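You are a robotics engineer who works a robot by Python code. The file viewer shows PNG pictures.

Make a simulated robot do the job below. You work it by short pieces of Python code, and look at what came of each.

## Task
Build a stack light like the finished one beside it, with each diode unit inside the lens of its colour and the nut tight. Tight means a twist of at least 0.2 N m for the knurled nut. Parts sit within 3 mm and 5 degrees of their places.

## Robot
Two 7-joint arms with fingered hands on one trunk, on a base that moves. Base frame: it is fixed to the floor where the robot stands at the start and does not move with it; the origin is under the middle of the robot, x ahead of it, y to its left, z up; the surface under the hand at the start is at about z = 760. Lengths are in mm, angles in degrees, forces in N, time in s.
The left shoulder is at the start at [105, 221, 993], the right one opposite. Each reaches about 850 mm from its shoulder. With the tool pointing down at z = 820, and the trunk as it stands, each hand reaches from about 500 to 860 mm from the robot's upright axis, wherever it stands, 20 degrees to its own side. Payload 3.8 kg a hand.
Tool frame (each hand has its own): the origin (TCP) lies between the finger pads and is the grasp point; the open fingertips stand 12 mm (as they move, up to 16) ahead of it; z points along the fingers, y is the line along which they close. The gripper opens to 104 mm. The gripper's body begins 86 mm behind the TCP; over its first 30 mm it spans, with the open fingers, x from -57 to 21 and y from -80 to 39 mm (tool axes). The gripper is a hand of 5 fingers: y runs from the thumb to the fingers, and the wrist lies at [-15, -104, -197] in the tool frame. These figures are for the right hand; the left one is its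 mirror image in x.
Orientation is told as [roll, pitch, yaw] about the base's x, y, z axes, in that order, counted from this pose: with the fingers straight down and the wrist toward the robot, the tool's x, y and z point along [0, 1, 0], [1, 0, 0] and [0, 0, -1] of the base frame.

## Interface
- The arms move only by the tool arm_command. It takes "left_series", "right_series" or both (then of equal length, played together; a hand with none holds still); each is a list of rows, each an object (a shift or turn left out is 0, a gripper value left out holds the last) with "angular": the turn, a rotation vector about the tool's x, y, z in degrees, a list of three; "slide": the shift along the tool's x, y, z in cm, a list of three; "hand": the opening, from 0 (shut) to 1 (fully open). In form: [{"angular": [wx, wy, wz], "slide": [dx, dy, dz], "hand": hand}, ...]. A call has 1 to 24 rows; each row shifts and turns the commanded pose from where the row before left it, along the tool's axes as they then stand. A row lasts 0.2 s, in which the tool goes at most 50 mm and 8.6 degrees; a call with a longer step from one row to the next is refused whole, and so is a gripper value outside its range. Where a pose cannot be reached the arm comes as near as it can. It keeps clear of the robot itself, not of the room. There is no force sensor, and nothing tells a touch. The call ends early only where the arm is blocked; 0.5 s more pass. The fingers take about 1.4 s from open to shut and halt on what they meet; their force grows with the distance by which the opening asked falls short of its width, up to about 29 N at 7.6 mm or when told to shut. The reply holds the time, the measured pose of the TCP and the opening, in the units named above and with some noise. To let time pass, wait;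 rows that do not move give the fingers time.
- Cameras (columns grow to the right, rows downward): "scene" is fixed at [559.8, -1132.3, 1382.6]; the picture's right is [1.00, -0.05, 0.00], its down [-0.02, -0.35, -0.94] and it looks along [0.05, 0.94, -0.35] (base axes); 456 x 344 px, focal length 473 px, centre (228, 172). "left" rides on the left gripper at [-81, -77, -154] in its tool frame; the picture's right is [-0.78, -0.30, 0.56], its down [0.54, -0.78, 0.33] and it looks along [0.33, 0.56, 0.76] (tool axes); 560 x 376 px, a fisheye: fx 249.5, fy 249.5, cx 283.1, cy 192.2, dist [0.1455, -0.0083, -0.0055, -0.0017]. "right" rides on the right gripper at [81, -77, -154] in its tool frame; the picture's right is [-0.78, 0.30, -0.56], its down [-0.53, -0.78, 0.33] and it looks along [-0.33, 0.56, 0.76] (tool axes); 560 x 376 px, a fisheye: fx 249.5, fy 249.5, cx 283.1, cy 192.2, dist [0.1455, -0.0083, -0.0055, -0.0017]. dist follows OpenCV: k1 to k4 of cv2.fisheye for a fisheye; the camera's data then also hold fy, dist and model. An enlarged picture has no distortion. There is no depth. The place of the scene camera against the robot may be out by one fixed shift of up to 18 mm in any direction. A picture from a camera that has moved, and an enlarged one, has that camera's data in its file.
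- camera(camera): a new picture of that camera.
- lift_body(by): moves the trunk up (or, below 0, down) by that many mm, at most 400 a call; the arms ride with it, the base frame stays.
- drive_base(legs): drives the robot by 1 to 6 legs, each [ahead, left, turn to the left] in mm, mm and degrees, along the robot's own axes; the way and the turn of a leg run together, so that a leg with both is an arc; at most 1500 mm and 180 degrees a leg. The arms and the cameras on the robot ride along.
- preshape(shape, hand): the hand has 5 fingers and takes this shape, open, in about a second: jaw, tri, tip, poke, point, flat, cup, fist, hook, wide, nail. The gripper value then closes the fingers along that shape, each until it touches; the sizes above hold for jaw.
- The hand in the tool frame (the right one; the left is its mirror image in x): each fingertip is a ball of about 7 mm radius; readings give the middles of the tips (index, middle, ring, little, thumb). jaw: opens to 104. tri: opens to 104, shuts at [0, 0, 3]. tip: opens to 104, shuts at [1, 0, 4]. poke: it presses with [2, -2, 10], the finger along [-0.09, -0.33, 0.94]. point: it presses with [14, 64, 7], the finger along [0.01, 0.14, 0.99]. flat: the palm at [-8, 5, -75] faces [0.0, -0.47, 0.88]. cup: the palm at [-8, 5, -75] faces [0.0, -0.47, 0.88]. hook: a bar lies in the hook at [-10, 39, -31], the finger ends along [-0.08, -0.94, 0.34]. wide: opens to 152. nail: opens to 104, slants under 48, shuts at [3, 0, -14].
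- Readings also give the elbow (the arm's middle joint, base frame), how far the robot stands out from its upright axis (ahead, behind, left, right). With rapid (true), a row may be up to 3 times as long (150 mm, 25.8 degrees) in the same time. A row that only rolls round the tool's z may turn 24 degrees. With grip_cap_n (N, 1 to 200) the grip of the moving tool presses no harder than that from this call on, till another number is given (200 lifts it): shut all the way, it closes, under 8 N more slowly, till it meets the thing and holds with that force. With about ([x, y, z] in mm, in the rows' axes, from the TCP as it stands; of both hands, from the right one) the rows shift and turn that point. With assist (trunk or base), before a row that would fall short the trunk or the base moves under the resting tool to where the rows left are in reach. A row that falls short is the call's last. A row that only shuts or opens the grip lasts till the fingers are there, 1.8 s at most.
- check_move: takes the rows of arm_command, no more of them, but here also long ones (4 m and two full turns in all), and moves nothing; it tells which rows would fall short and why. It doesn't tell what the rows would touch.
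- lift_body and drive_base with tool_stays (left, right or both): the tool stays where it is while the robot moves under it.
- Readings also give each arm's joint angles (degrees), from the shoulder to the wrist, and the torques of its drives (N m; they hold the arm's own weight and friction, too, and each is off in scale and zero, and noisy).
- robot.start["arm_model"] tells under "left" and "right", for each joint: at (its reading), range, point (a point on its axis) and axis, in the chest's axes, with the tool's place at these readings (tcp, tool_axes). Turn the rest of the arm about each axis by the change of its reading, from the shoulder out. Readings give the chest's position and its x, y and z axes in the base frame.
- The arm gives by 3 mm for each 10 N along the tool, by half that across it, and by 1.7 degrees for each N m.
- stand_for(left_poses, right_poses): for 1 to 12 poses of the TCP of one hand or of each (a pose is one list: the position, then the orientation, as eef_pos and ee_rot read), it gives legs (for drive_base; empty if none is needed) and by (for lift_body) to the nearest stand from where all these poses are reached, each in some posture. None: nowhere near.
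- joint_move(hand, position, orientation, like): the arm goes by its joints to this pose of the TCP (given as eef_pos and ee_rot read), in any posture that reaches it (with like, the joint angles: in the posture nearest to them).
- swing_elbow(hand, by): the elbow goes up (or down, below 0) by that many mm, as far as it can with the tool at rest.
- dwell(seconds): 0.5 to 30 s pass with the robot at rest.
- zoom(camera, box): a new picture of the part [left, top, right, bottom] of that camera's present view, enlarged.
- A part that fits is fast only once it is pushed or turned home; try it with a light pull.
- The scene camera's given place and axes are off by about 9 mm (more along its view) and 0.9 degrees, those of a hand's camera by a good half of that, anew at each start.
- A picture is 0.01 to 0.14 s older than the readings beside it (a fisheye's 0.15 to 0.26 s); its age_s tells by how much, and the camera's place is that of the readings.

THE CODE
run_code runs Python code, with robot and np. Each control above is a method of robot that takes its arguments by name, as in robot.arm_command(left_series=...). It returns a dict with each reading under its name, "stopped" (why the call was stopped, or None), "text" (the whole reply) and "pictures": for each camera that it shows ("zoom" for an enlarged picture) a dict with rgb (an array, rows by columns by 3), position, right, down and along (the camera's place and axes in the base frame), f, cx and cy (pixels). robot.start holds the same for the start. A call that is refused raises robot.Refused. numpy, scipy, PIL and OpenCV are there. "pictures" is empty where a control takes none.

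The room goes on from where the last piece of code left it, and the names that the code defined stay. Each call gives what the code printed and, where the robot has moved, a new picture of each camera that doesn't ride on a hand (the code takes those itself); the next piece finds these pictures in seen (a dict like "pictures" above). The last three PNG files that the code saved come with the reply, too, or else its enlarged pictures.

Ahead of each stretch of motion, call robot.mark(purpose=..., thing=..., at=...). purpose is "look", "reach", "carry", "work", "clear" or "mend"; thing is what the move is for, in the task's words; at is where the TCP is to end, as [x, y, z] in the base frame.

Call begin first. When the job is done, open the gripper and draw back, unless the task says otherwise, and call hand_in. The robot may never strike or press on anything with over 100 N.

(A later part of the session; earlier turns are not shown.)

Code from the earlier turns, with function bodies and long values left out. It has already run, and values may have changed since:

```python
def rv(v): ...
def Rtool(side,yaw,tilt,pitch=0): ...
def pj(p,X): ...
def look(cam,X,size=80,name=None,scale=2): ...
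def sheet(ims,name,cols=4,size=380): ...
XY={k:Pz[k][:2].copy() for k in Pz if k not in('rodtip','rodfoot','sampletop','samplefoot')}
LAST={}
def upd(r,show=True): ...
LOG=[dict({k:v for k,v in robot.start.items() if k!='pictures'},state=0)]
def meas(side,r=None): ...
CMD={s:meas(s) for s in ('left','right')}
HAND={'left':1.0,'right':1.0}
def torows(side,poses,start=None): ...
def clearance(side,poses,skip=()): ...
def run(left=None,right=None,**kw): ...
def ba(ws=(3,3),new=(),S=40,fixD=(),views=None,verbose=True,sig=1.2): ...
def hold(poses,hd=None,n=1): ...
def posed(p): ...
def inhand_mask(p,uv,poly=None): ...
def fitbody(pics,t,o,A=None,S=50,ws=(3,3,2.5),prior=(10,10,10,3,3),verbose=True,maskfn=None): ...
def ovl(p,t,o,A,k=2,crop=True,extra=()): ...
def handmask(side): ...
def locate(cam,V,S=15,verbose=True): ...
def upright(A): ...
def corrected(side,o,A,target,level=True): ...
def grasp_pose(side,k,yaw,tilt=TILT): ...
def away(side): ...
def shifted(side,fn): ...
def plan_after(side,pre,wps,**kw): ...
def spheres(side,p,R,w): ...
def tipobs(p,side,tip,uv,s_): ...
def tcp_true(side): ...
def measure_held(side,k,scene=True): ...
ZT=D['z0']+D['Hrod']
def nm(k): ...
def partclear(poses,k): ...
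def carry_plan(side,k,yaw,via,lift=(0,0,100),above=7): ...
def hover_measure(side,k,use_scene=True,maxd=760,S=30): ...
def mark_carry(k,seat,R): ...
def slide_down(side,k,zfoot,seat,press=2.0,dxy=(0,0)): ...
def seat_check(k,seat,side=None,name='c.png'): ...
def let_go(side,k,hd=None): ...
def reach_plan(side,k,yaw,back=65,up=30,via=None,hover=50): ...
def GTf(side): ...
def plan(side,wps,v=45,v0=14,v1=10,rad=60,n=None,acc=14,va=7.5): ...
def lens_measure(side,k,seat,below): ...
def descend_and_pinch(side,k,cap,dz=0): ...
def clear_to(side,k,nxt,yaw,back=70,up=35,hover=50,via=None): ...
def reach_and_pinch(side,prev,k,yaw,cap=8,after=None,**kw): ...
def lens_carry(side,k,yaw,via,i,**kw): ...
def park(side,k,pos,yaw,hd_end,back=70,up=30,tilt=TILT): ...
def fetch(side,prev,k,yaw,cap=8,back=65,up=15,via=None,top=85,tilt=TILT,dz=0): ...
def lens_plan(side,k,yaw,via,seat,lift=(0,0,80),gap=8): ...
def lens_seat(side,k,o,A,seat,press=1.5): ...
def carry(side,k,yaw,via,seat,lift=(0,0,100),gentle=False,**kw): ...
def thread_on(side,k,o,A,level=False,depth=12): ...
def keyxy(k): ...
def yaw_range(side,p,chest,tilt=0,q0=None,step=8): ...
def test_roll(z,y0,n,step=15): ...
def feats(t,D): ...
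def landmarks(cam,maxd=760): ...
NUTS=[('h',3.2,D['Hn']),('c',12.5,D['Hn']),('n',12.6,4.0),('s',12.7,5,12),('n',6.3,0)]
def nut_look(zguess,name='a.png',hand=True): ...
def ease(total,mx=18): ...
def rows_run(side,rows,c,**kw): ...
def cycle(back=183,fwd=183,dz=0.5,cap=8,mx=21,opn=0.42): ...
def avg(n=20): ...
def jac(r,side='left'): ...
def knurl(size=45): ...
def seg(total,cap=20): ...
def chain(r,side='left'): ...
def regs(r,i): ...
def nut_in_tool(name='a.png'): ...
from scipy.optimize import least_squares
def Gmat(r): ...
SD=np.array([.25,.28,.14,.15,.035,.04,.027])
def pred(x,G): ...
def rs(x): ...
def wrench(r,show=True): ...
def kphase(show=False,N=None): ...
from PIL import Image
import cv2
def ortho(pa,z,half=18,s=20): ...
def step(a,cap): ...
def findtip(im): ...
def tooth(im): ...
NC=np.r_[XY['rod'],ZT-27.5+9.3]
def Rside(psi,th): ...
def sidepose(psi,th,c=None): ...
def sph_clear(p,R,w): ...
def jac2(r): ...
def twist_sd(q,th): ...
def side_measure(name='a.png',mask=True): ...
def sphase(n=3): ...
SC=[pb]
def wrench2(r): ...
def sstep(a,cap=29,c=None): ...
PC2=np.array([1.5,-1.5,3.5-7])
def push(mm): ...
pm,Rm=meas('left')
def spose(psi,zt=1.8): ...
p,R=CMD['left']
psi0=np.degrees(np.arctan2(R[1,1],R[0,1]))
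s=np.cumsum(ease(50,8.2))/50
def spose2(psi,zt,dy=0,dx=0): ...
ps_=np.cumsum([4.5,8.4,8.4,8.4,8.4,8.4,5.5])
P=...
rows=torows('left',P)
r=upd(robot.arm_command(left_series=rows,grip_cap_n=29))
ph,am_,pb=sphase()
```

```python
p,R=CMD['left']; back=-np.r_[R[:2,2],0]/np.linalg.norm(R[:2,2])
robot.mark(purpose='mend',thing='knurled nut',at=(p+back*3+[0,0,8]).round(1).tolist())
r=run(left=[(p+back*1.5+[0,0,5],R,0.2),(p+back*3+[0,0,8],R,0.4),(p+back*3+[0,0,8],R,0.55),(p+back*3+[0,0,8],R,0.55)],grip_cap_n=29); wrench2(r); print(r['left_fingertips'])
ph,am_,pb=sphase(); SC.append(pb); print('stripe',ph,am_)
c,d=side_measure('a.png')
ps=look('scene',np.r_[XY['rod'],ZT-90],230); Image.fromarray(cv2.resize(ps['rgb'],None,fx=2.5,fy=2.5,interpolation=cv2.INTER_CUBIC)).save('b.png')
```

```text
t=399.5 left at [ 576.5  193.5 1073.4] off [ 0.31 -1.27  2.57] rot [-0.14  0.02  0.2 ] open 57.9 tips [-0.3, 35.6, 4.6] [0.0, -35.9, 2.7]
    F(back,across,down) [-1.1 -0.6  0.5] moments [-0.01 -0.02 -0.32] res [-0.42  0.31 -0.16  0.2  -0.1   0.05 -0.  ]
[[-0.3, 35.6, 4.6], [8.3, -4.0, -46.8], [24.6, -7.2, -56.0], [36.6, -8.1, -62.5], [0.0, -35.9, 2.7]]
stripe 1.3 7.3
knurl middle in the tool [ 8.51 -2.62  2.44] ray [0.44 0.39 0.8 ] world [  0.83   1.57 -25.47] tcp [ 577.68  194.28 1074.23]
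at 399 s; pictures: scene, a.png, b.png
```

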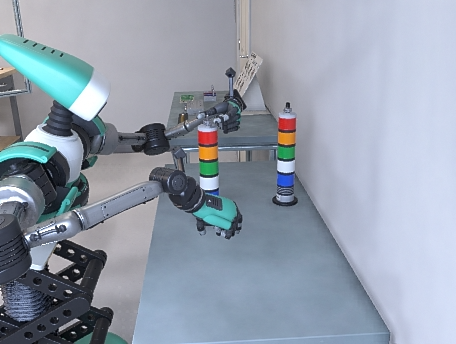

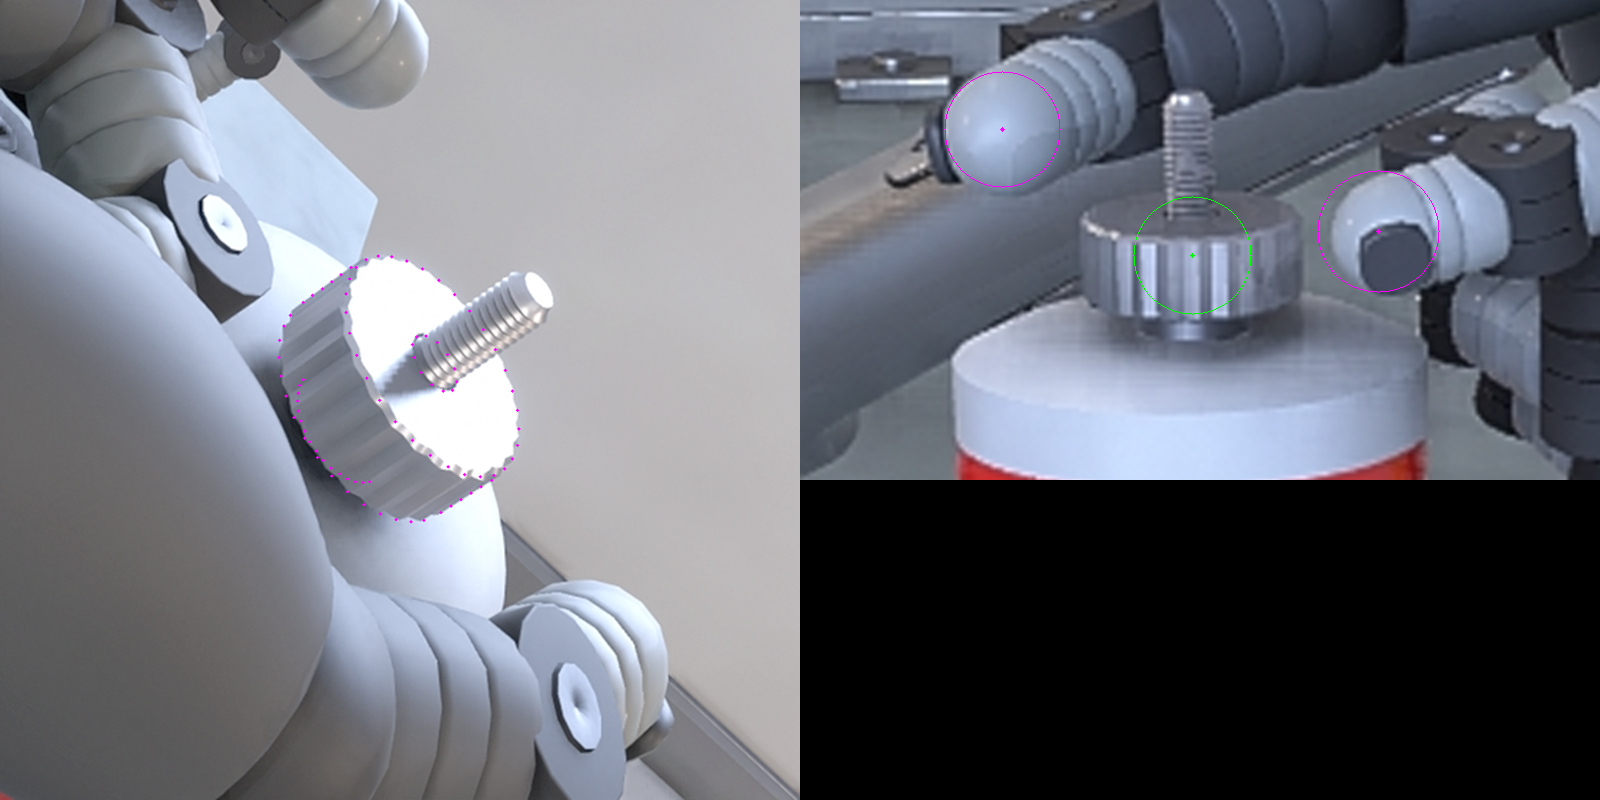

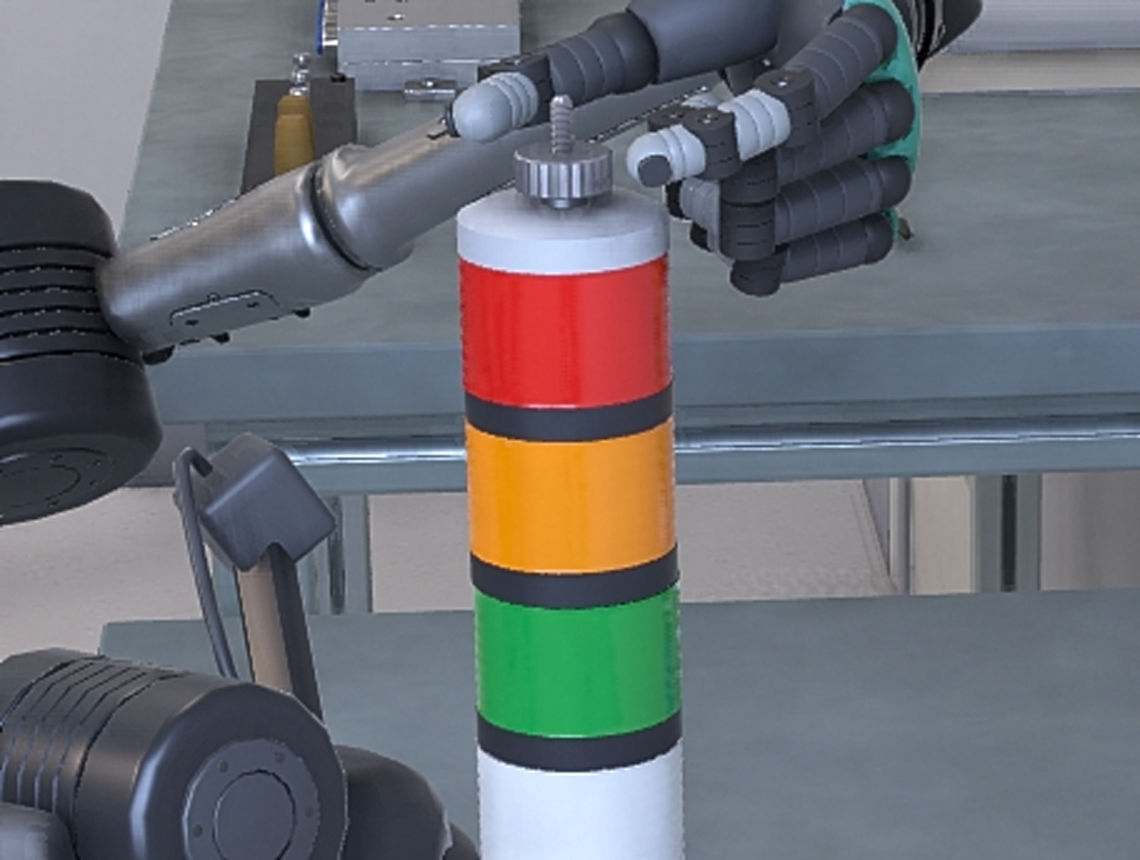

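```python
p,R=CMD['left']; robot.mark(purpose='look',thing='knurled nut',at=(p+R@np.array([8.4,-0.2,0.8])).round(1).tolist())
r=rows_run('left',[{'slide':[0.4,-0.01,0.04],'hand':0.5},{'slide':[0.44,-0.01,0.04],'hand':0.42},{'hand':0.0}],PC2,grip_cap_n=29); w=wrench2(r); KS=[knurl()]
def nutpos():
    pm,Rm=meas('left'); return (Rm.T@(NC-pm)).round(1)
print('nut from the readings',nutpos())
w=push(-6); print('nut from the readings',nutpos())
if w[0]>5 and LAST['left_fingertips'][0][1]>12:
    w=push(-4); print('nut from the readings',nutpos())
sheet(KS,'b.png',3,560)
```

```text
t=401.9 at [ 575.7  194.9 1066.2] off [-0.43 -0.08  3.8 ] rot [-0.14  0.02  0.2 ] yaw -51.8 open 19.2 tips [-0.4, 14.6, 3.4] [0.1, -18.2, 2.3] torques [15.19, 2.27, 6.25, 3.0, 1.0, 0.81, 0.09]
    F(back,across,down) [0.4 0.2 0.4] moments [ 0.   -0.01 -0.15] res [-0.28  0.37 -0.14 -0.26 -0.16  0.16  0.01]
nut from the readings [ 1.9 -0.2  2.2]
t=402.9 at [ 579.7  197.9 1066.1] off [-1.16 -0.77  3.7 ] rot [-0.14  0.02  0.1 ] yaw -51.9 open 18.1 tips [-0.4, 14.6, 3.4] [-0.4, -16.7, 2.0] torques [15.34, 2.71, 6.25, 1.64, 0.62, 1.15, 0.12]
    F(back,across,down) [4.6 1.7 0.7] moments [0.05 0.02 0.11] res [-0.26  0.82 -0.09 -1.73 -0.55  0.5   0.04]
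    stripe (1.3, 11.3)
nut from the readings [ 1.3 -0.3  7.2]
at 403 s; pictures: scene, b.png
```

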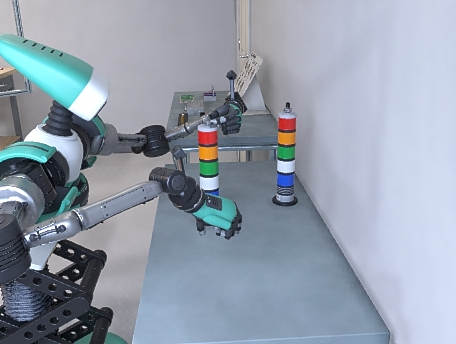

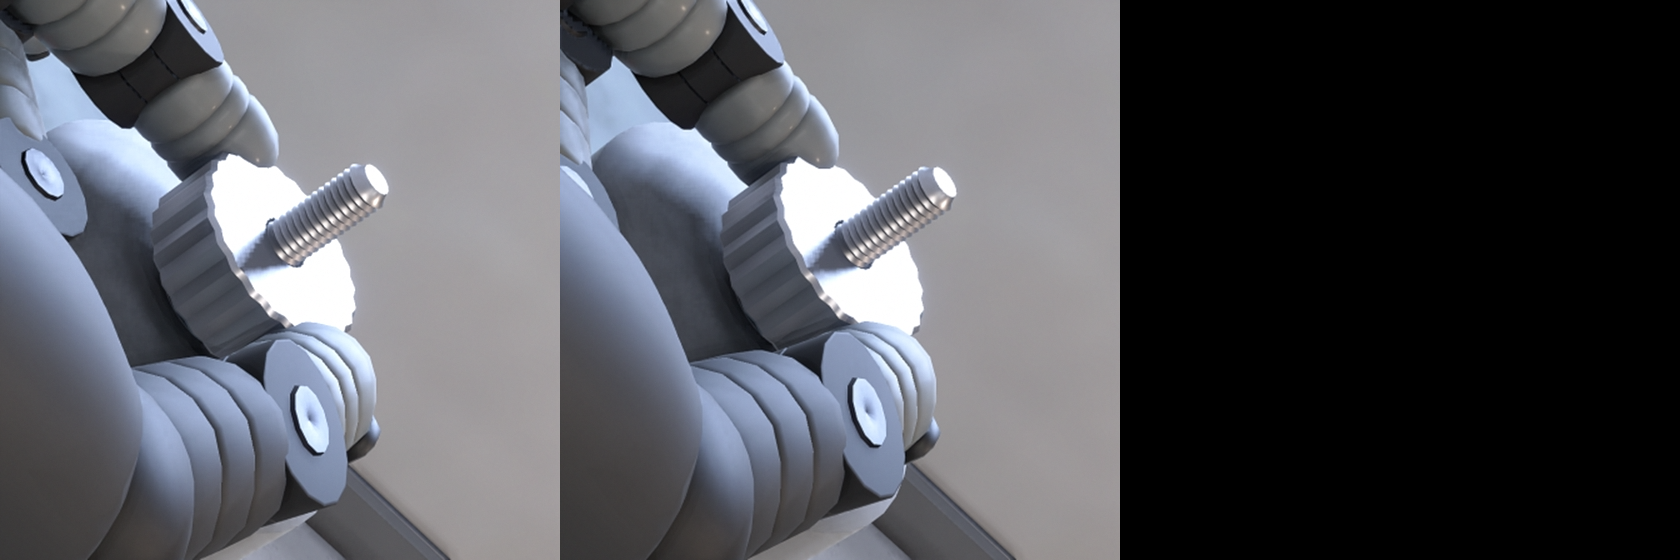

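```python
for i in range(2):
    r=upd(robot.dwell(seconds=0.5)); print(r['time_s'],r['left_opening'],r['left_fingertips'][0],r['left_fingertips'][4],nutpos()); wrench2(r); KS.append(knurl())
sheet(KS,'b.png',2,600)
```

```text
403.4 18.1 [-0.6, 15.3, 3.7] [-0.4, -16.7, 2.0] [ 1.4 -0.2  7.1]
    F(back,across,down) [4.4 1.2 0.6] moments [0.02 0.04 0.04] res [-0.17  0.63  0.25 -1.68 -0.5   0.46  0.01]
403.9 18.1 [-0.6, 15.3, 3.7] [-0.4, -16.7, 2.0] [ 1.4 -0.2  7.1]
    F(back,across,down) [4.2 1.5 0.6] moments [-0.01  0.02  0.06] res [-0.54  0.52  0.19 -1.58 -0.49  0.51 -0.01]
at 404 s; pictures: scene, b.png
```

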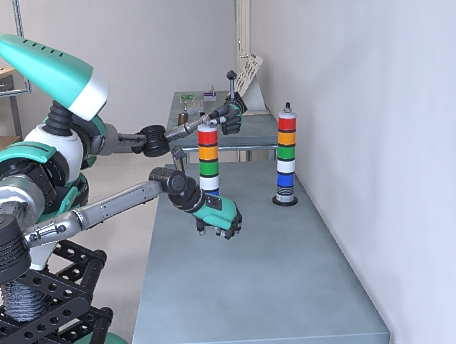

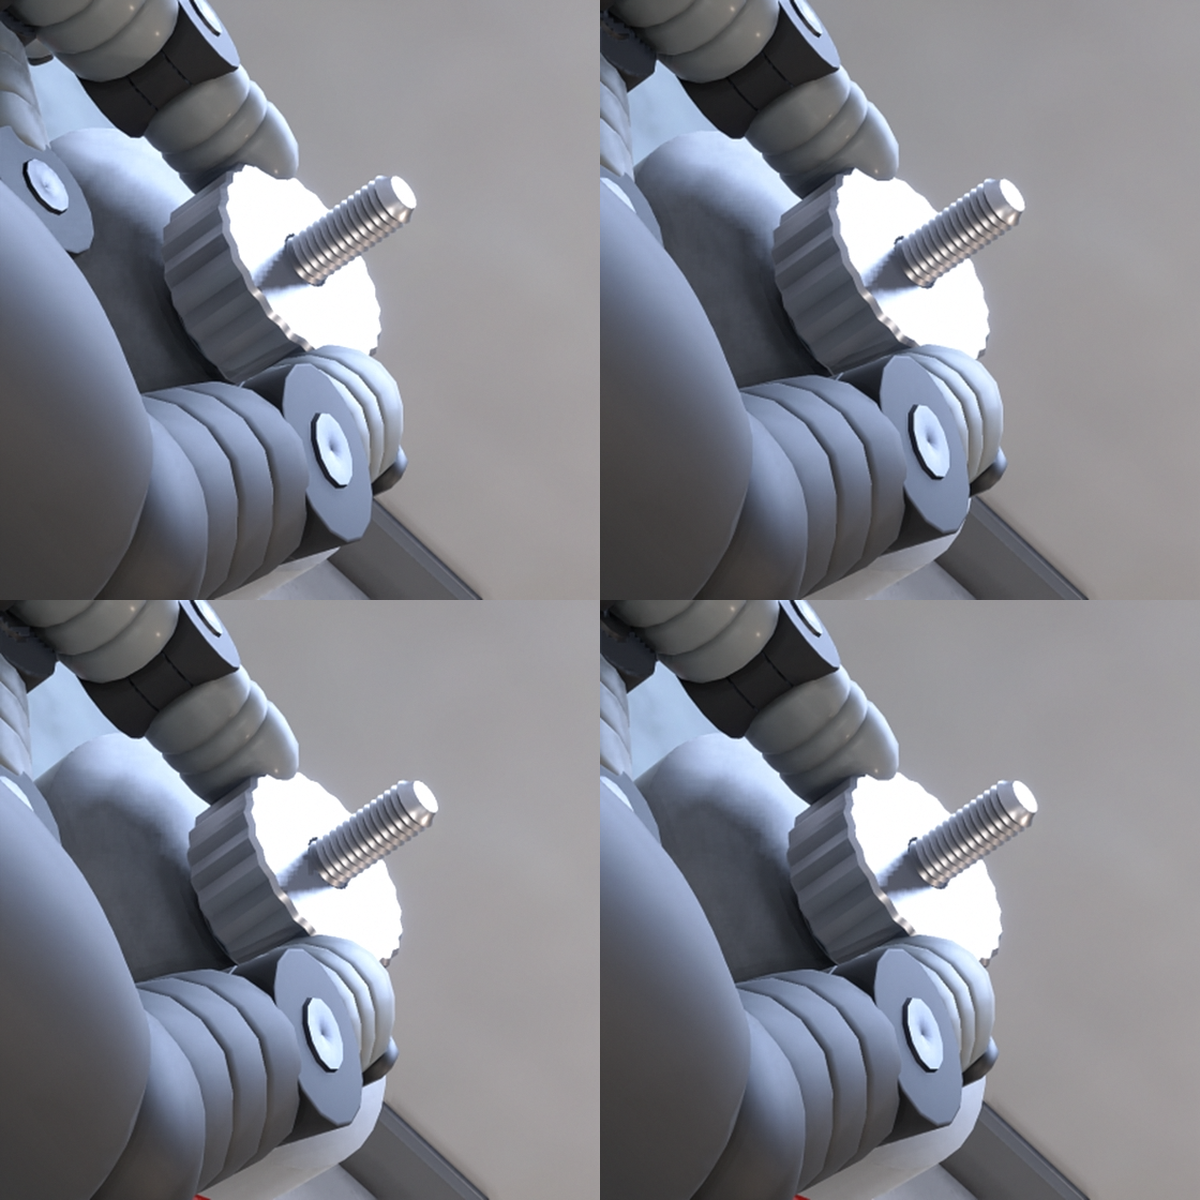

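```python
def hspheres(side,p,R,w): return spheres(side,p,R,w)
def between(PR,PL,wL=17):
    out=[]
    for (p,R,hd),(q,Q,_) in zip(PR,PL):
        A=spheres('right',p,R,max(hd*104,18)); B=spheres('left',q,Q,wL); d=np.linalg.norm(A[:,None,:3]-B[None,:,:3],axis=2)-A[:,None,3]-B[None,:,3]
        i,j=np.unravel_index(d.argmin(),d.shape); out.append((round(d.min()),int(i),int(j)))
    return out
CR=np.array([0.3,-1.5,0]); YR=43
def rpose(yaw,z): R=Rtool('right',yaw,0); return np.r_[XY['rod'],z]-R@CR,R
pl,Rl=meas('left'); ph_,Rh=rpose(YR,1100)
PR=plan('right',[((588,-20,1050),None,None),(ph_+[0,-45,32],Rh,0.31),(ph_,None,None)],rad=[90,35],v1=8)
PD=[(*rpose(YR,z),0.31) for z in (1090,1080,1072,1067)]+[(*rpose(y,1067),0.0) for y in (43,33,23,13,5)]
print(len(PR)); clearance('right',PR); clearance('right',PR+PD)
print(between(PR+PD,[(pl,Rl,0)]*40))
print(robot.check_move(right_series=torows('right',PR))['text'][:300])
print(robot.check_move(right_series=torows('right',PR[1::2]+[PR[-1]]+PD))['text'][:500])
p,R=CMD['left']; ax=R.T@np.array([0,0,-1.0]); print(robot.check_move(left_series=[{'angular':(ax*5).tolist()}]*5)['text'][:300])
```

```text
13
right 13 rows; joint margin 18 ; near: {'rod': (14, 12), 'stack': (34, 12)} q [ 138.   14.  -75.   81.  -83.   83. -149.]
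right 22 rows; joint margin 18 ; near: {'rod': (7, 21), 'stack': (1, 21)} q [ 144.    9.  -83.   85.  -91.   93. -108.]
[(273, 20, 0), (259, 20, 0), (244, 20, 0), (229, 3, 0), (195, 1, 0), (158, 1, 0), (122, 0, 0), (86, 0, 0), (59, 0, 0), (45, 0, 1), (32, 0, 1), (22, 0, 1), (18, 0, 5), (11, 0, 5), (6, 0, 5), (5, 0, 11), (4, 0, 11), (4, 0, 4), (5, 0, 0), (3, 0, 0), (0, 0, 0), (-2, 0, 0)]
every row is in reach
right fingertips at the last pose, as now bent (base frame): [[603.0, 220.0, 1096.0], [578.0, 185.0, 1147.0], [587.0, 171.0, 1155.0], [594.0, 162.0, 1162.0], [546.0, 168.0, 1097.0]]
every row is in reach
right fingertips at the last pose, as now bent (base frame): [[613.0, 197.0, 1063.0], [572.0, 184.0, 1114.0], [570.0, 168.0, 1122.0], [570.0, 156.0, 1129.0], [536.0, 190.0, 1064.0]]
every row is in reach
left fingertips at the last pose, as now bent (base frame): [[581.0, 182.0, 1065.0], [638.0, 213.0, 1062.0], [646.0, 217.0, 1047.0], [652.0, 221.0, 1036.0], [575.0, 214.0, 1065.0]]
at 404 s; pictures: scene
```

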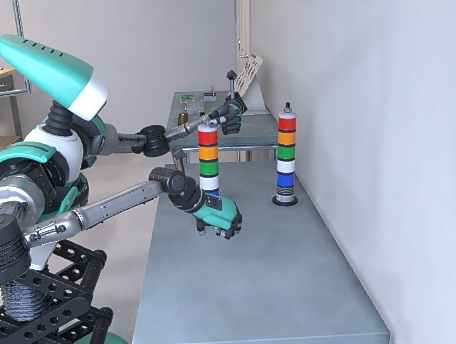

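```python
YR=46; ph_,Rh=rpose(YR,1100)
PR=plan('right',[((588,-20,1050),None,None),(ph_+[0,-45,32],Rh,0.31),(ph_,None,None)],rad=[90,35],v1=8)
p,R=CMD['left']; fw=np.r_[R[:2,2],0]/np.linalg.norm(R[:2,2]); PR=hold(hold(PR))
PL=[(p+fw*6*min(1,(i+1)/4),R,0.0) for i in range(len(PR))]
robot.mark(purpose='reach',thing='knurled nut',at=rpose(YR,1067)[0].round(1).tolist())
r=run(left=PL,right=PR); wrench2(r); print(nutpos(),r['right_joint torques'],r['right_fingertips'])
pa=look('right',np.r_[XY['rod'],ZT-14],100); pb=look('scene',np.r_[XY['rod'],ZT-5],60)
im=cv2.resize(pb['rgb'],None,fx=4,fy=4,interpolation=cv2.INTER_CUBIC)
def tipmarks(pb,im,side,s=4):
    p_,R_=meas(side); tp=np.array(LAST[side+'_fingertips'])
    for X in (p_+R_@tp[0],p_+R_@tp[4]):
        uv=(pj(pb,X)[0]+0.5)*s-0.5; rad=np.linalg.norm(pj(pb,X+[7,0,0])[0]-pj(pb,X)[0])*s; cv2.circle(im,(int(uv[0]),int(uv[1])),int(rad),(255,0,255),1); cv2.circle(im,(int(uv[0]),int(uv[1])),2,(255,0,255),-1)
tipmarks(pb,im,'right'); tipmarks(pb,im,'left')
o,A=fitbody([pa],NUTS,np.r_[XY['rod'],ZT-27.5],None,maskfn=handmask('right'),S=35,prior=(6,6,1.0,0.5,0.5),verbose=False)
tt,Rr=tcp_true('right'); print('nut in the right tool',Rr.T@(o+[0,0,8.7]-tt),'world',o-np.r_[XY['rod'],ZT],tt)
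sheet([ovl(pa,NUTS,o,A,crop=False),im[4*70:4*260,4*110:4*350]],'a.png',2,800)
```

```text
t=407.8 left at [ 578.9  197.4 1064. ] off [2.77 2.42 1.6 ] rot [-0.19  0.24  0.3 ] open 18.0 tips [-0.9, 15.8, 3.9] [-0.4, -16.7, 2.0]
t=407.8 right at [ 575.2  193.  1097. ] off [-0.09 -1.66 -3.  ] rot [-0.07  0.07 -0.2 ] open 32.5 tips [0.8, 23.3, 3.8] [0.2, -23.4, 3.3]
    F(back,across,down) [-6.   1.8 -2. ] moments [-0.02  0.    0.01] res [ 0.97 -2.32 -0.05  2.16  0.57  0.02  0.05]
[-0.7 -0.2  6. ] [13.73, 2.33, 6.36, -3.78, -0.39, -0.67, 0.03] [[0.8, 23.3, 3.8], [-9.4, -4.2, -46.6], [-25.5, -7.7, -57.2], [-35.3, -7.2, -62.6], [0.2, -23.4, 3.3]]
nut in the right tool [ 0.56 -3.02 34.2 ] world [ -2.12  -0.88 -27.61] [ 574.46  194.74 1097.57]
at 408 s; pictures: scene, a.png
```

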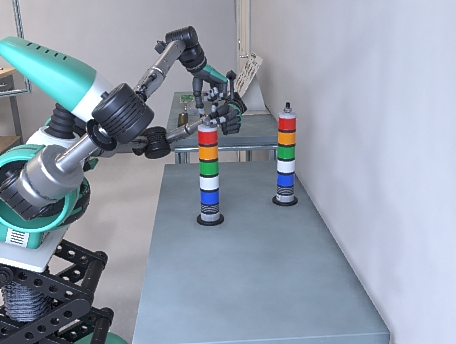

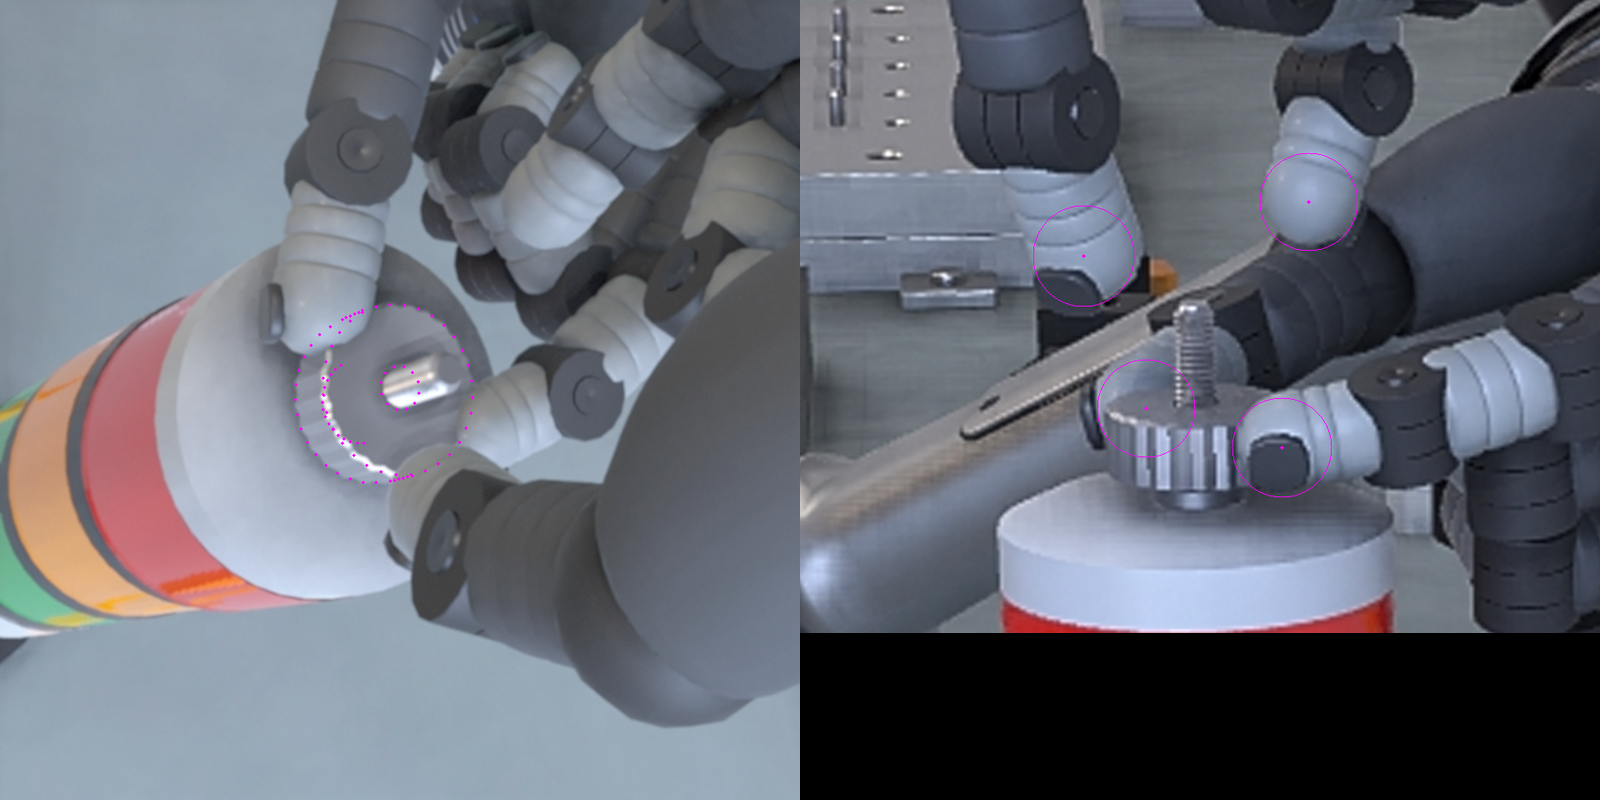

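```python
p,R=CMD['right']; PD=[(p-[0,0,z],R,0.31) for z in (4,12,20,26,29,30.2,30.2)]
r=run(right=PD,grip_cap_n=20); RB=dict(LAST); print(r['right_joint torques'],r['right_fingertips']); wrench2(r)
def both_look(name='a.png',fit=True):
    pa=look('right',np.r_[XY['rod'],ZT-16],80); pb=look('scene',np.r_[XY['rod'],ZT-12],60); pc=look('left',np.r_[XY['rod'],ZT-16],80)
    im=cv2.resize(pb['rgb'],None,fx=4,fy=4,interpolation=cv2.INTER_CUBIC); tipmarks(pb,im,'right'); tipmarks(pb,im,'left'); a=pa['rgb']
    if fit:
        o,A=fitbody([pa],NUTS,np.r_[XY['rod'],ZT-27.5],None,maskfn=handmask('right'),S=35,prior=(6,6,1.0,0.5,0.5),verbose=False)
        tt,Rr=tcp_true('right'); print('nut in the right tool',Rr.T@(o+[0,0,8.7]-tt),'readings',meas('right')[1].T@(NC-meas('right')[0])); a=ovl(pa,NUTS,o,A,crop=False)
    sheet([a,im[4*90:4*250,4*140:4*340],pc['rgb']],name,3,620)
both_look(); print('stripe',sphase()[:2])
```

```text
t=409.2 right at [ 575.3  195.7 1069.2] off [ 0.01  1.04 -0.6 ] rot [-0.14  0.14 -0.3 ] open 32.5 tips [0.8, 23.3, 3.8] [0.2, -23.4, 3.3]
[13.09, 2.25, 6.71, -3.73, -0.46, -0.77, 0.07] [[0.8, 23.3, 3.8], [-9.4, -4.2, -46.6], [-25.5, -7.7, -57.2], [-35.3, -7.2, -62.6], [0.2, -23.4, 3.3]]
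    F(back,across,down) [-6.6  2.  -2. ] moments [ 0.03 -0.   -0.12] res [ 1.06 -2.34 -0.22  2.24  0.48  0.09  0.11]
nut in the right tool [ 0.01 -1.32  7.74] readings [-0.42 -2.23  5.13]
stripe (1.1, 10.2)
at 409 s; pictures: scene, a.png
```

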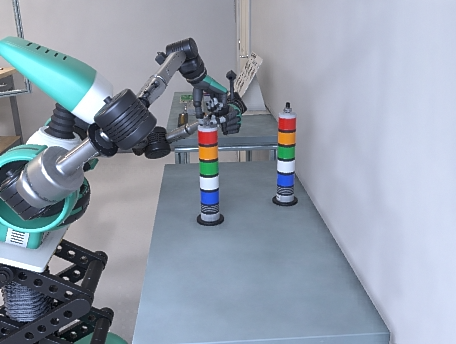

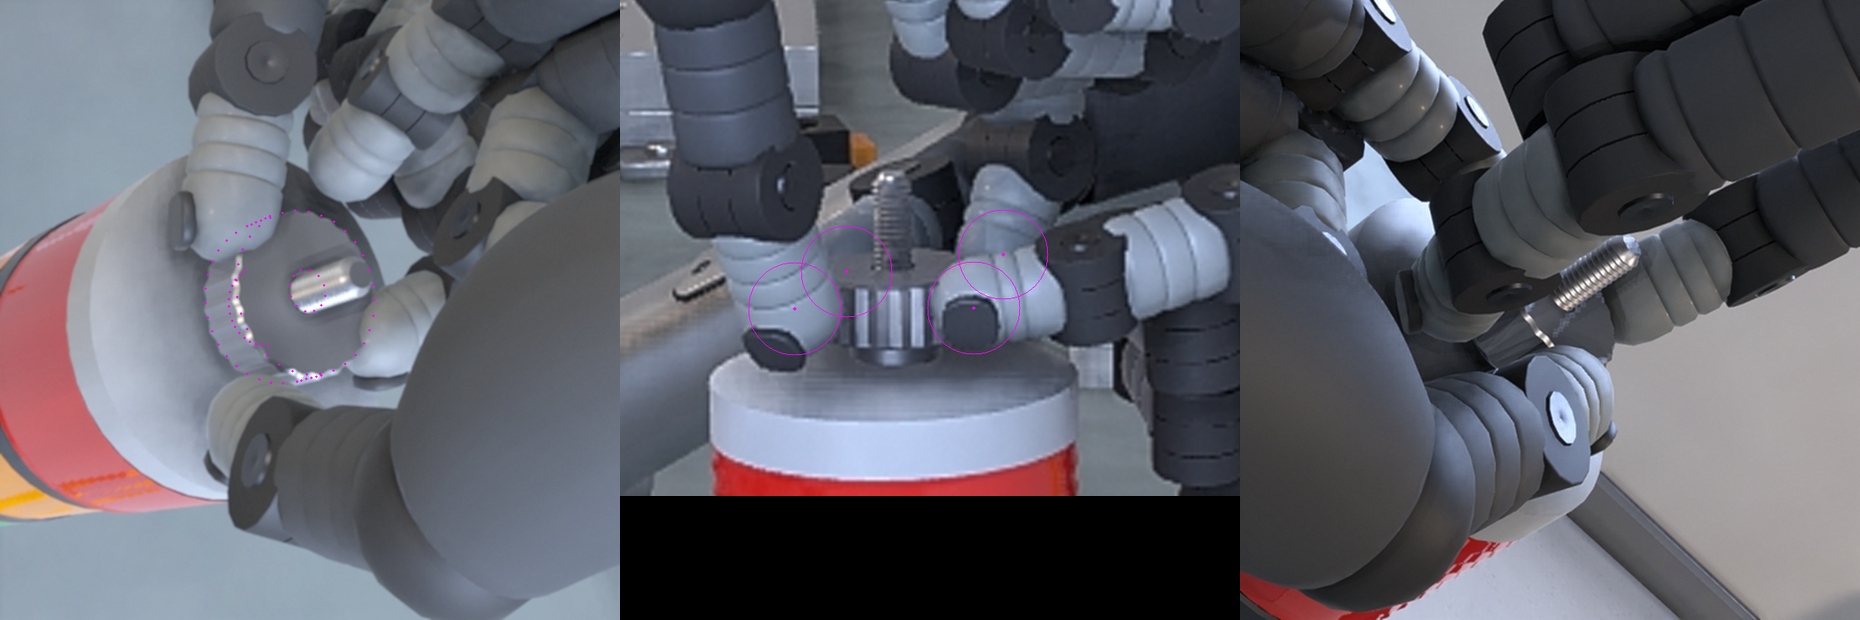

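```python
CR=[0.2,-1.4,0]
robot.mark(purpose='work',thing='knurled nut',at=(CMD['right'][0]-[0,0,2.2]).round(1).tolist())
def jacR(r):
    am=robot.start['arm_model']['right']; q=np.array(r['right_joint angles'])-np.array(am['at'])
    P=[np.array(x,float) for x in am['point']]; Ax=[np.array(x,float) for x in am['axis']]; tcp=np.array(am['tcp'],float); TA=np.array(am['tool_axes'],float).T
    for i in range(7):
        Q=rv(Ax[i]*q[i])
        for j in range(i+1,7): P[j]=P[i]+Q@(P[j]-P[i]); Ax[j]=Q@Ax[j]
        tcp=P[i]+Q@(tcp-P[i]); TA=Q@TA
    c=tcp+TA@np.array([0.2,-1.4,4.0])
    return np.array([np.r_[TA.T@np.cross(Ax[i],c-P[i])/1000,TA.T@Ax[i]] for i in range(7)])
def GmatR(r):
    P,Ax,Rs,g=chain(r,'right'); G=np.zeros((7,21))
    for i in range(7):
        for j in range(i,7):
            for k in range(3): G[i,3*j+k]=Ax[i]@np.cross(Rs[j][:,k],g)
    return G
LR=[r for r in LOG if 'right_joint torques' in r and (r['time_s']<262 or r['time_s']>405)]; GR=np.array([GmatR(r) for r in LR]); TR=np.array([r['right_joint torques'] for r in LR])
XR=least_squares(lambda x:np.r_[((pred(x,GR)-TR)/SD).ravel(),x[:21]/100,(x[21:28]-1)/0.05],np.r_[np.zeros(21),np.ones(7),np.zeros(7)],loss='soft_l1').x
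def wrenchR(r):
    e=(np.array(r['right_joint torques'])-pred(XR,GmatR(r)))/XR[21:28]; J=jacR(r)
    pr=np.array([30,30,30,0.08,0.04,1.0]); W=1/np.array([.35,.35,.2,.2,.045,.05,.028]); Hh=(J*W[:,None]).T@(J*W[:,None])+np.diag(1/pr**2); w=np.linalg.solve(Hh,(J*W[:,None]).T@(e*W))
    print(f"    right F {np.round(w[:3],1)} twist {w[5]:.2f} +- {np.sqrt(np.linalg.inv(Hh)[5,5]):.2f} res {np.round(e,2)}"); return w
wrenchR(LR[-2]); wrenchR(LR[-1])
r=rows_run('right',[{'slide':[0,0,0.22],'hand':0.29},{'hand':0.0}],CR,grip_cap_n=20); wrenchR(r); wrench2(r); print('stripe',sphase()[:2])
tp=np.array(r['right_fingertips'])
if 29<tp[0,1]-tp[4,1]<38:
    r=rows_run('right',[{'angular':[0,0,a]} for a in (5,8,5)],CR); wrenchR(r); wrench2(r); print('stripe',sphase()[:2],r['left_fingertips'][0],r['left_fingertips'][4])
both_look()
```

```text
right F [ 0.  -0.6 -0. ] twist 0.03 +- 0.04 res [ 0.5   0.12 -0.08  0.21  0.03  0.1   0.01]
    right F [0.1 0.1 0.4] twist 0.06 +- 0.04 res [-0.25  0.27 -0.05  0.26 -0.01 -0.02  0.05]
t=410.3 at [ 575.8  193.8 1067.6] off [ 0.51 -0.86  0.  ] rot [-0.14  0.14 -0.2 ] yaw 45.8 open 23.8 tips [0.7, 14.9, 3.8] [-0.3, -20.1, 2.7] torques [13.43, 2.34, 6.91, -3.84, -0.37, -0.8, 0.05]
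    right F [ 0.3 -0.2 -0.2] twist 0.01 +- 0.04 res [ 0.06  0.37  0.13  0.13  0.07 -0.05  0.03]
    F(back,across,down) [-6.8  1.6 -1.6] moments [ 0.   -0.02 -0.22] res [ 0.84 -1.93 -0.36  2.25  0.45  0.09  0.08]
stripe (1.1, 10.1)
t=412.3 at [ 575.2  191.1 1067.7] off [-0.3  -3.18  0.1 ] rot [-0.22 -0.01 -0.2 ] yaw 27.8 open 24.2 tips [12.5, 12.9, 3.6] [-1.4, -18.8, 1.9] torques [14.06, 0.52, 8.16, -4.24, -0.18, -1.72, 0.29]
    right F [ 5.4  1.  -1.9] twist 0.05 +- 0.04 res [ 1.57 -2.14  1.97  0.45  0.47 -1.16  0.27]
    F(back,across,down) [-8.6  2.9 -1.7] moments [ 0.05 -0.01 -0.6 ] res [ 1.23 -2.21 -0.67  2.51  0.24  0.47  0.16]
stripe (0.5, 10.1) [-0.4, 14.6, 3.8] [-0.7, -16.6, 1.4]
nut in the right tool [ 1.93 -1.8   3.87] readings [2.94 0.23 3.61]
at 412 s; pictures: scene, a.png
```

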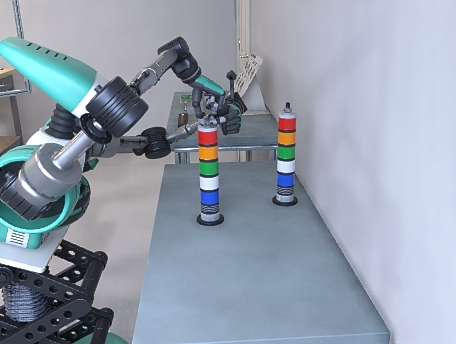

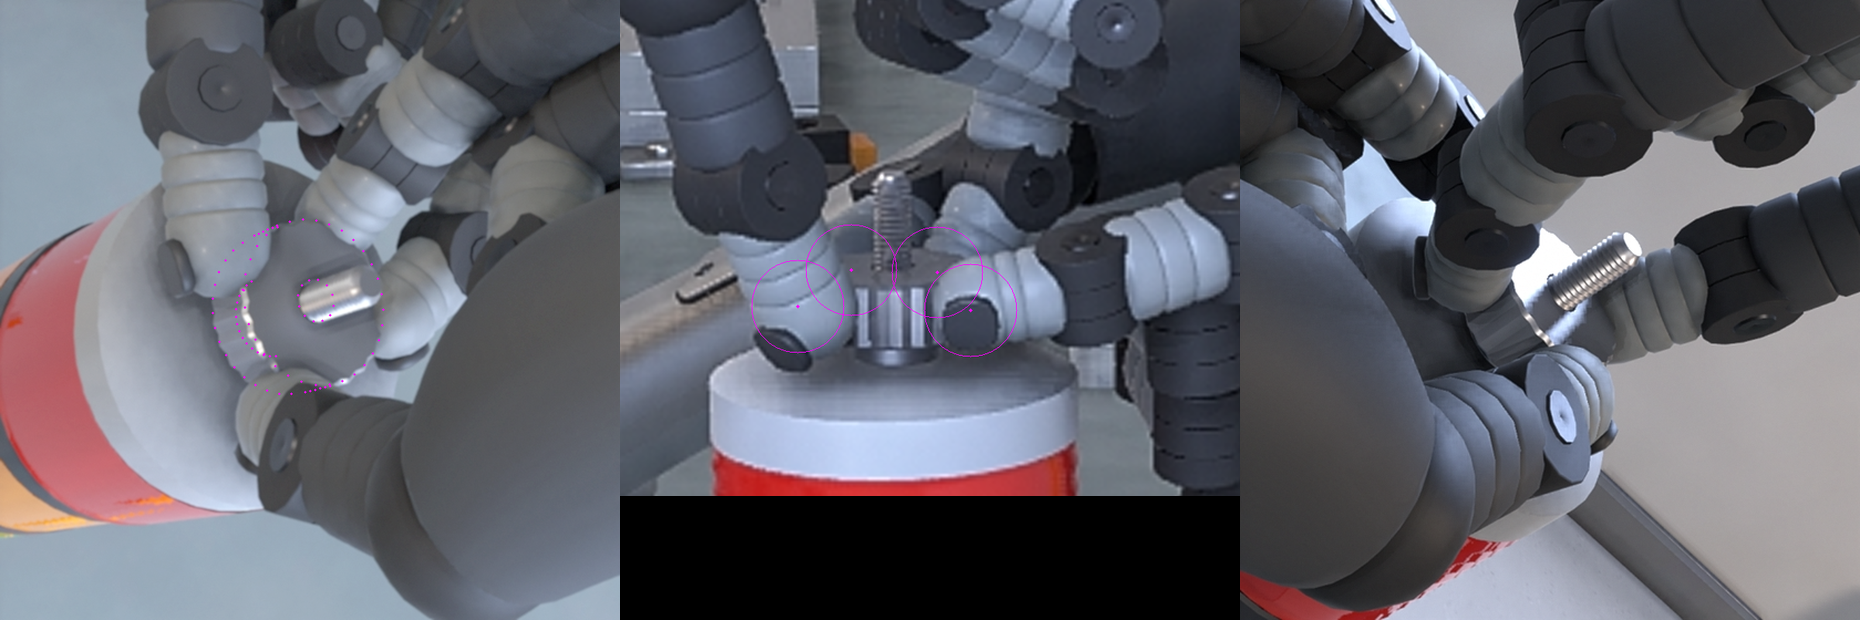

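```python
p,R=CMD['right']; pe,Re=rpose(57,p[2]); pe=pe+Re@np.array([-5.0,0,0])
print('rod in the new commanded frame',Re.T@(np.r_[XY['rod'],p[2]]-pe))
robot.mark(purpose='mend',thing='knurled nut',at=pe.round(1).tolist())
P=[(p,R,0.31)]+[(p+(pe-p)*x,Rtool('right',28+29*x,0),0.31) for x in (0.2,0.47,0.74,1.0,1.0)]
print(between(P,[(*meas('left'),0)]*9))
r=run(right=P); wrenchR(r); wrench2(r); print(r['right_fingertips'][0],r['right_fingertips'][4],r['left_fingertips'][0],r['left_fingertips'][4],nutpos())
both_look(); print('stripe',sphase()[:2])
```

```text
rod in the new commanded frame [ 5.2 -1.4  0. ]
[(1, 0, 11), (1, 0, 11), (2, 0, 11), (3, 0, 11), (4, 0, 5), (4, 0, 5)]
t=415.1 right at [ 578.3  190.9 1067.8] off [-0.85 -1.24  0.2 ] rot [ 0.08 -0.05 -0.1 ] open 32.3 tips [0.3, 22.6, 3.9] [-0.1, -23.9, 3.0]
    right F [0.  0.2 0.6] twist 0.04 +- 0.04 res [-0.1   0.42 -0.27  0.37 -0.04 -0.03  0.03]
    F(back,across,down) [-7.2  1.7 -1.8] moments [-0.03 -0.02 -0.17] res [ 0.87 -2.09 -0.33  2.46  0.54  0.05  0.05]
[0.3, 22.6, 3.9] [-0.1, -23.9, 3.0] [-0.4, 14.6, 3.8] [-0.7, -16.6, 1.4] [-0.8 -0.3  6.2]
nut in the right tool [ 3.81 -0.86  5.39] readings [5.16 0.09 3.72]
stripe (0.8, 9.1)
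at 415 s; pictures: scene, a.png
```

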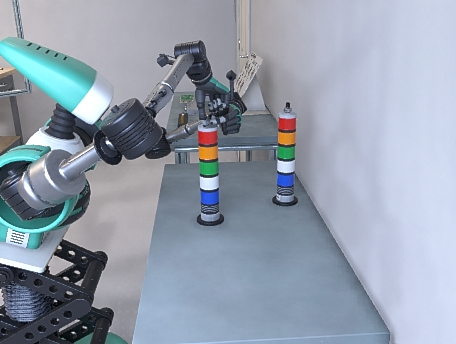

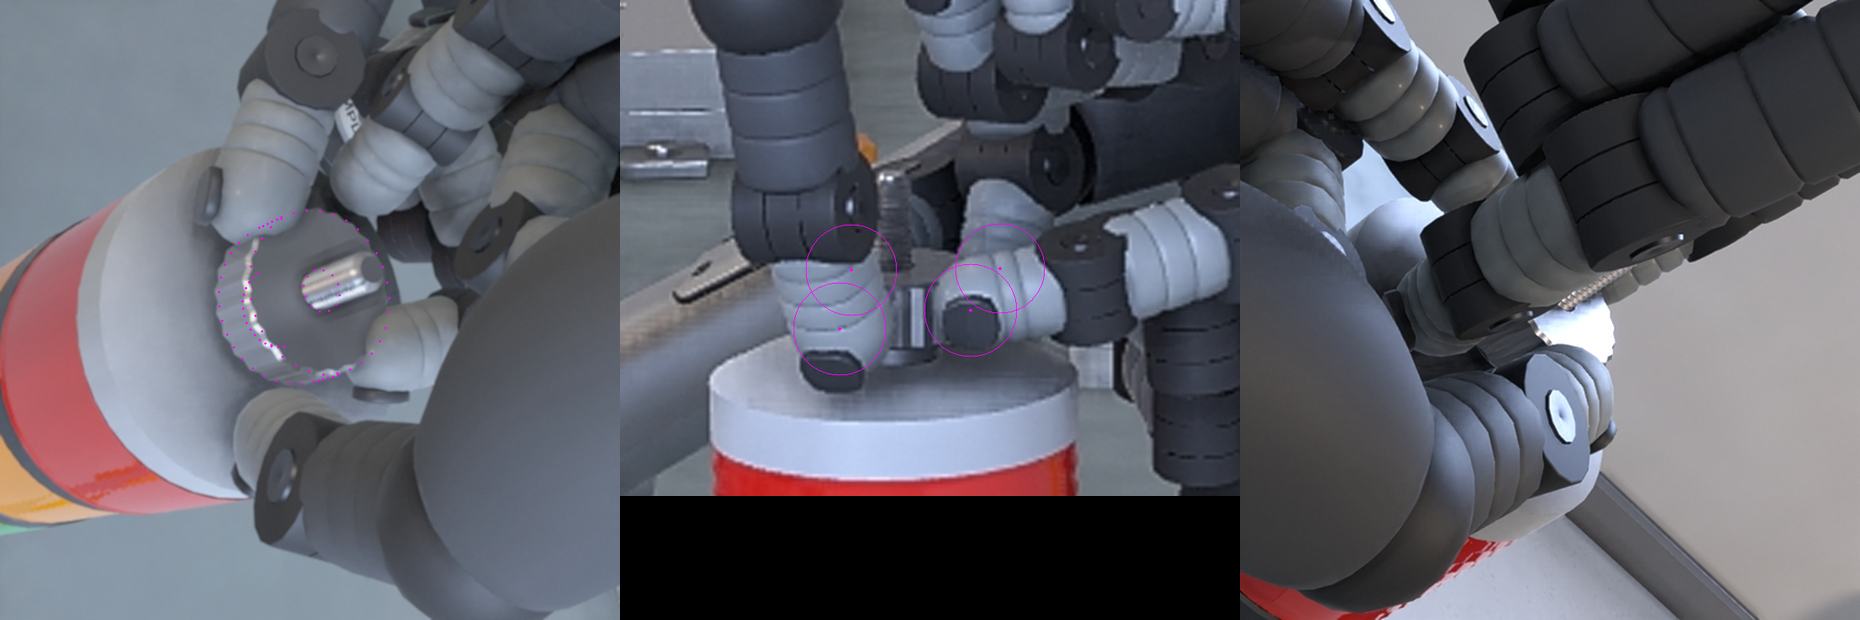

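```python
robot.mark(purpose='work',thing='knurled nut',at=(CMD['right'][0]+CMD['right'][1]@np.array([6.,0,0])).round(1).tolist())
def wR2(r):
    w=wrenchR(r); c=meas('right')[1].T@(NC-meas('right')[0]); t=w[5]+((0.2-c[0])*w[1]-(-1.4-c[1])*w[0])/1000-0.035
    print(f'    twist about the nut {t:.2f}; nut in the tool {c.round(1)}'); return t,w
r=rows_run('right',[{'hand':0.0},{'slide':[0.3,0,0]},{'slide':[0.3,0,0]}],CR,grip_cap_n=20); t,w=wR2(r); wrench2(r); print(nutpos(),r['left_fingertips'][0],r['left_fingertips'][4])
both_look(fit=False); print('stripe',sphase()[:2])
```

```text
t=417.9 at [ 583.4  194.  1078.3] off [ 9.28 -1.4  10.7 ] rot [ 0.95 -0.38 -0.5 ] yaw 56.5 open 0.0 tips [4.0, -2.2, 2.4] [-7.6, 2.1, -1.9] torques [6.04, -6.82, 1.75, 6.31, 3.62, 2.82, 0.11]
    right F [ 13.9 -11.6  22.5] twist -0.11 +- 0.04 res [-7.76 -8.25 -5.26  9.95  3.91  3.69  0.09]
    twist about the nut -0.11; nut in the tool [ 7.7 -5.6 14.2]
    F(back,across,down) [-14.4  -9.5   1.5] moments [-0.07  0.01 -0.36] res [ 0.88 -1.96 -0.44  5.5   1.26 -2.72 -0.29]
[-0.8 -4.7 11. ] [-4.6, -12.1, -5.1] [2.5, 13.1, -7.1]
stripe (5.0, 4.6)
at 418 s; pictures: scene, a.png
```

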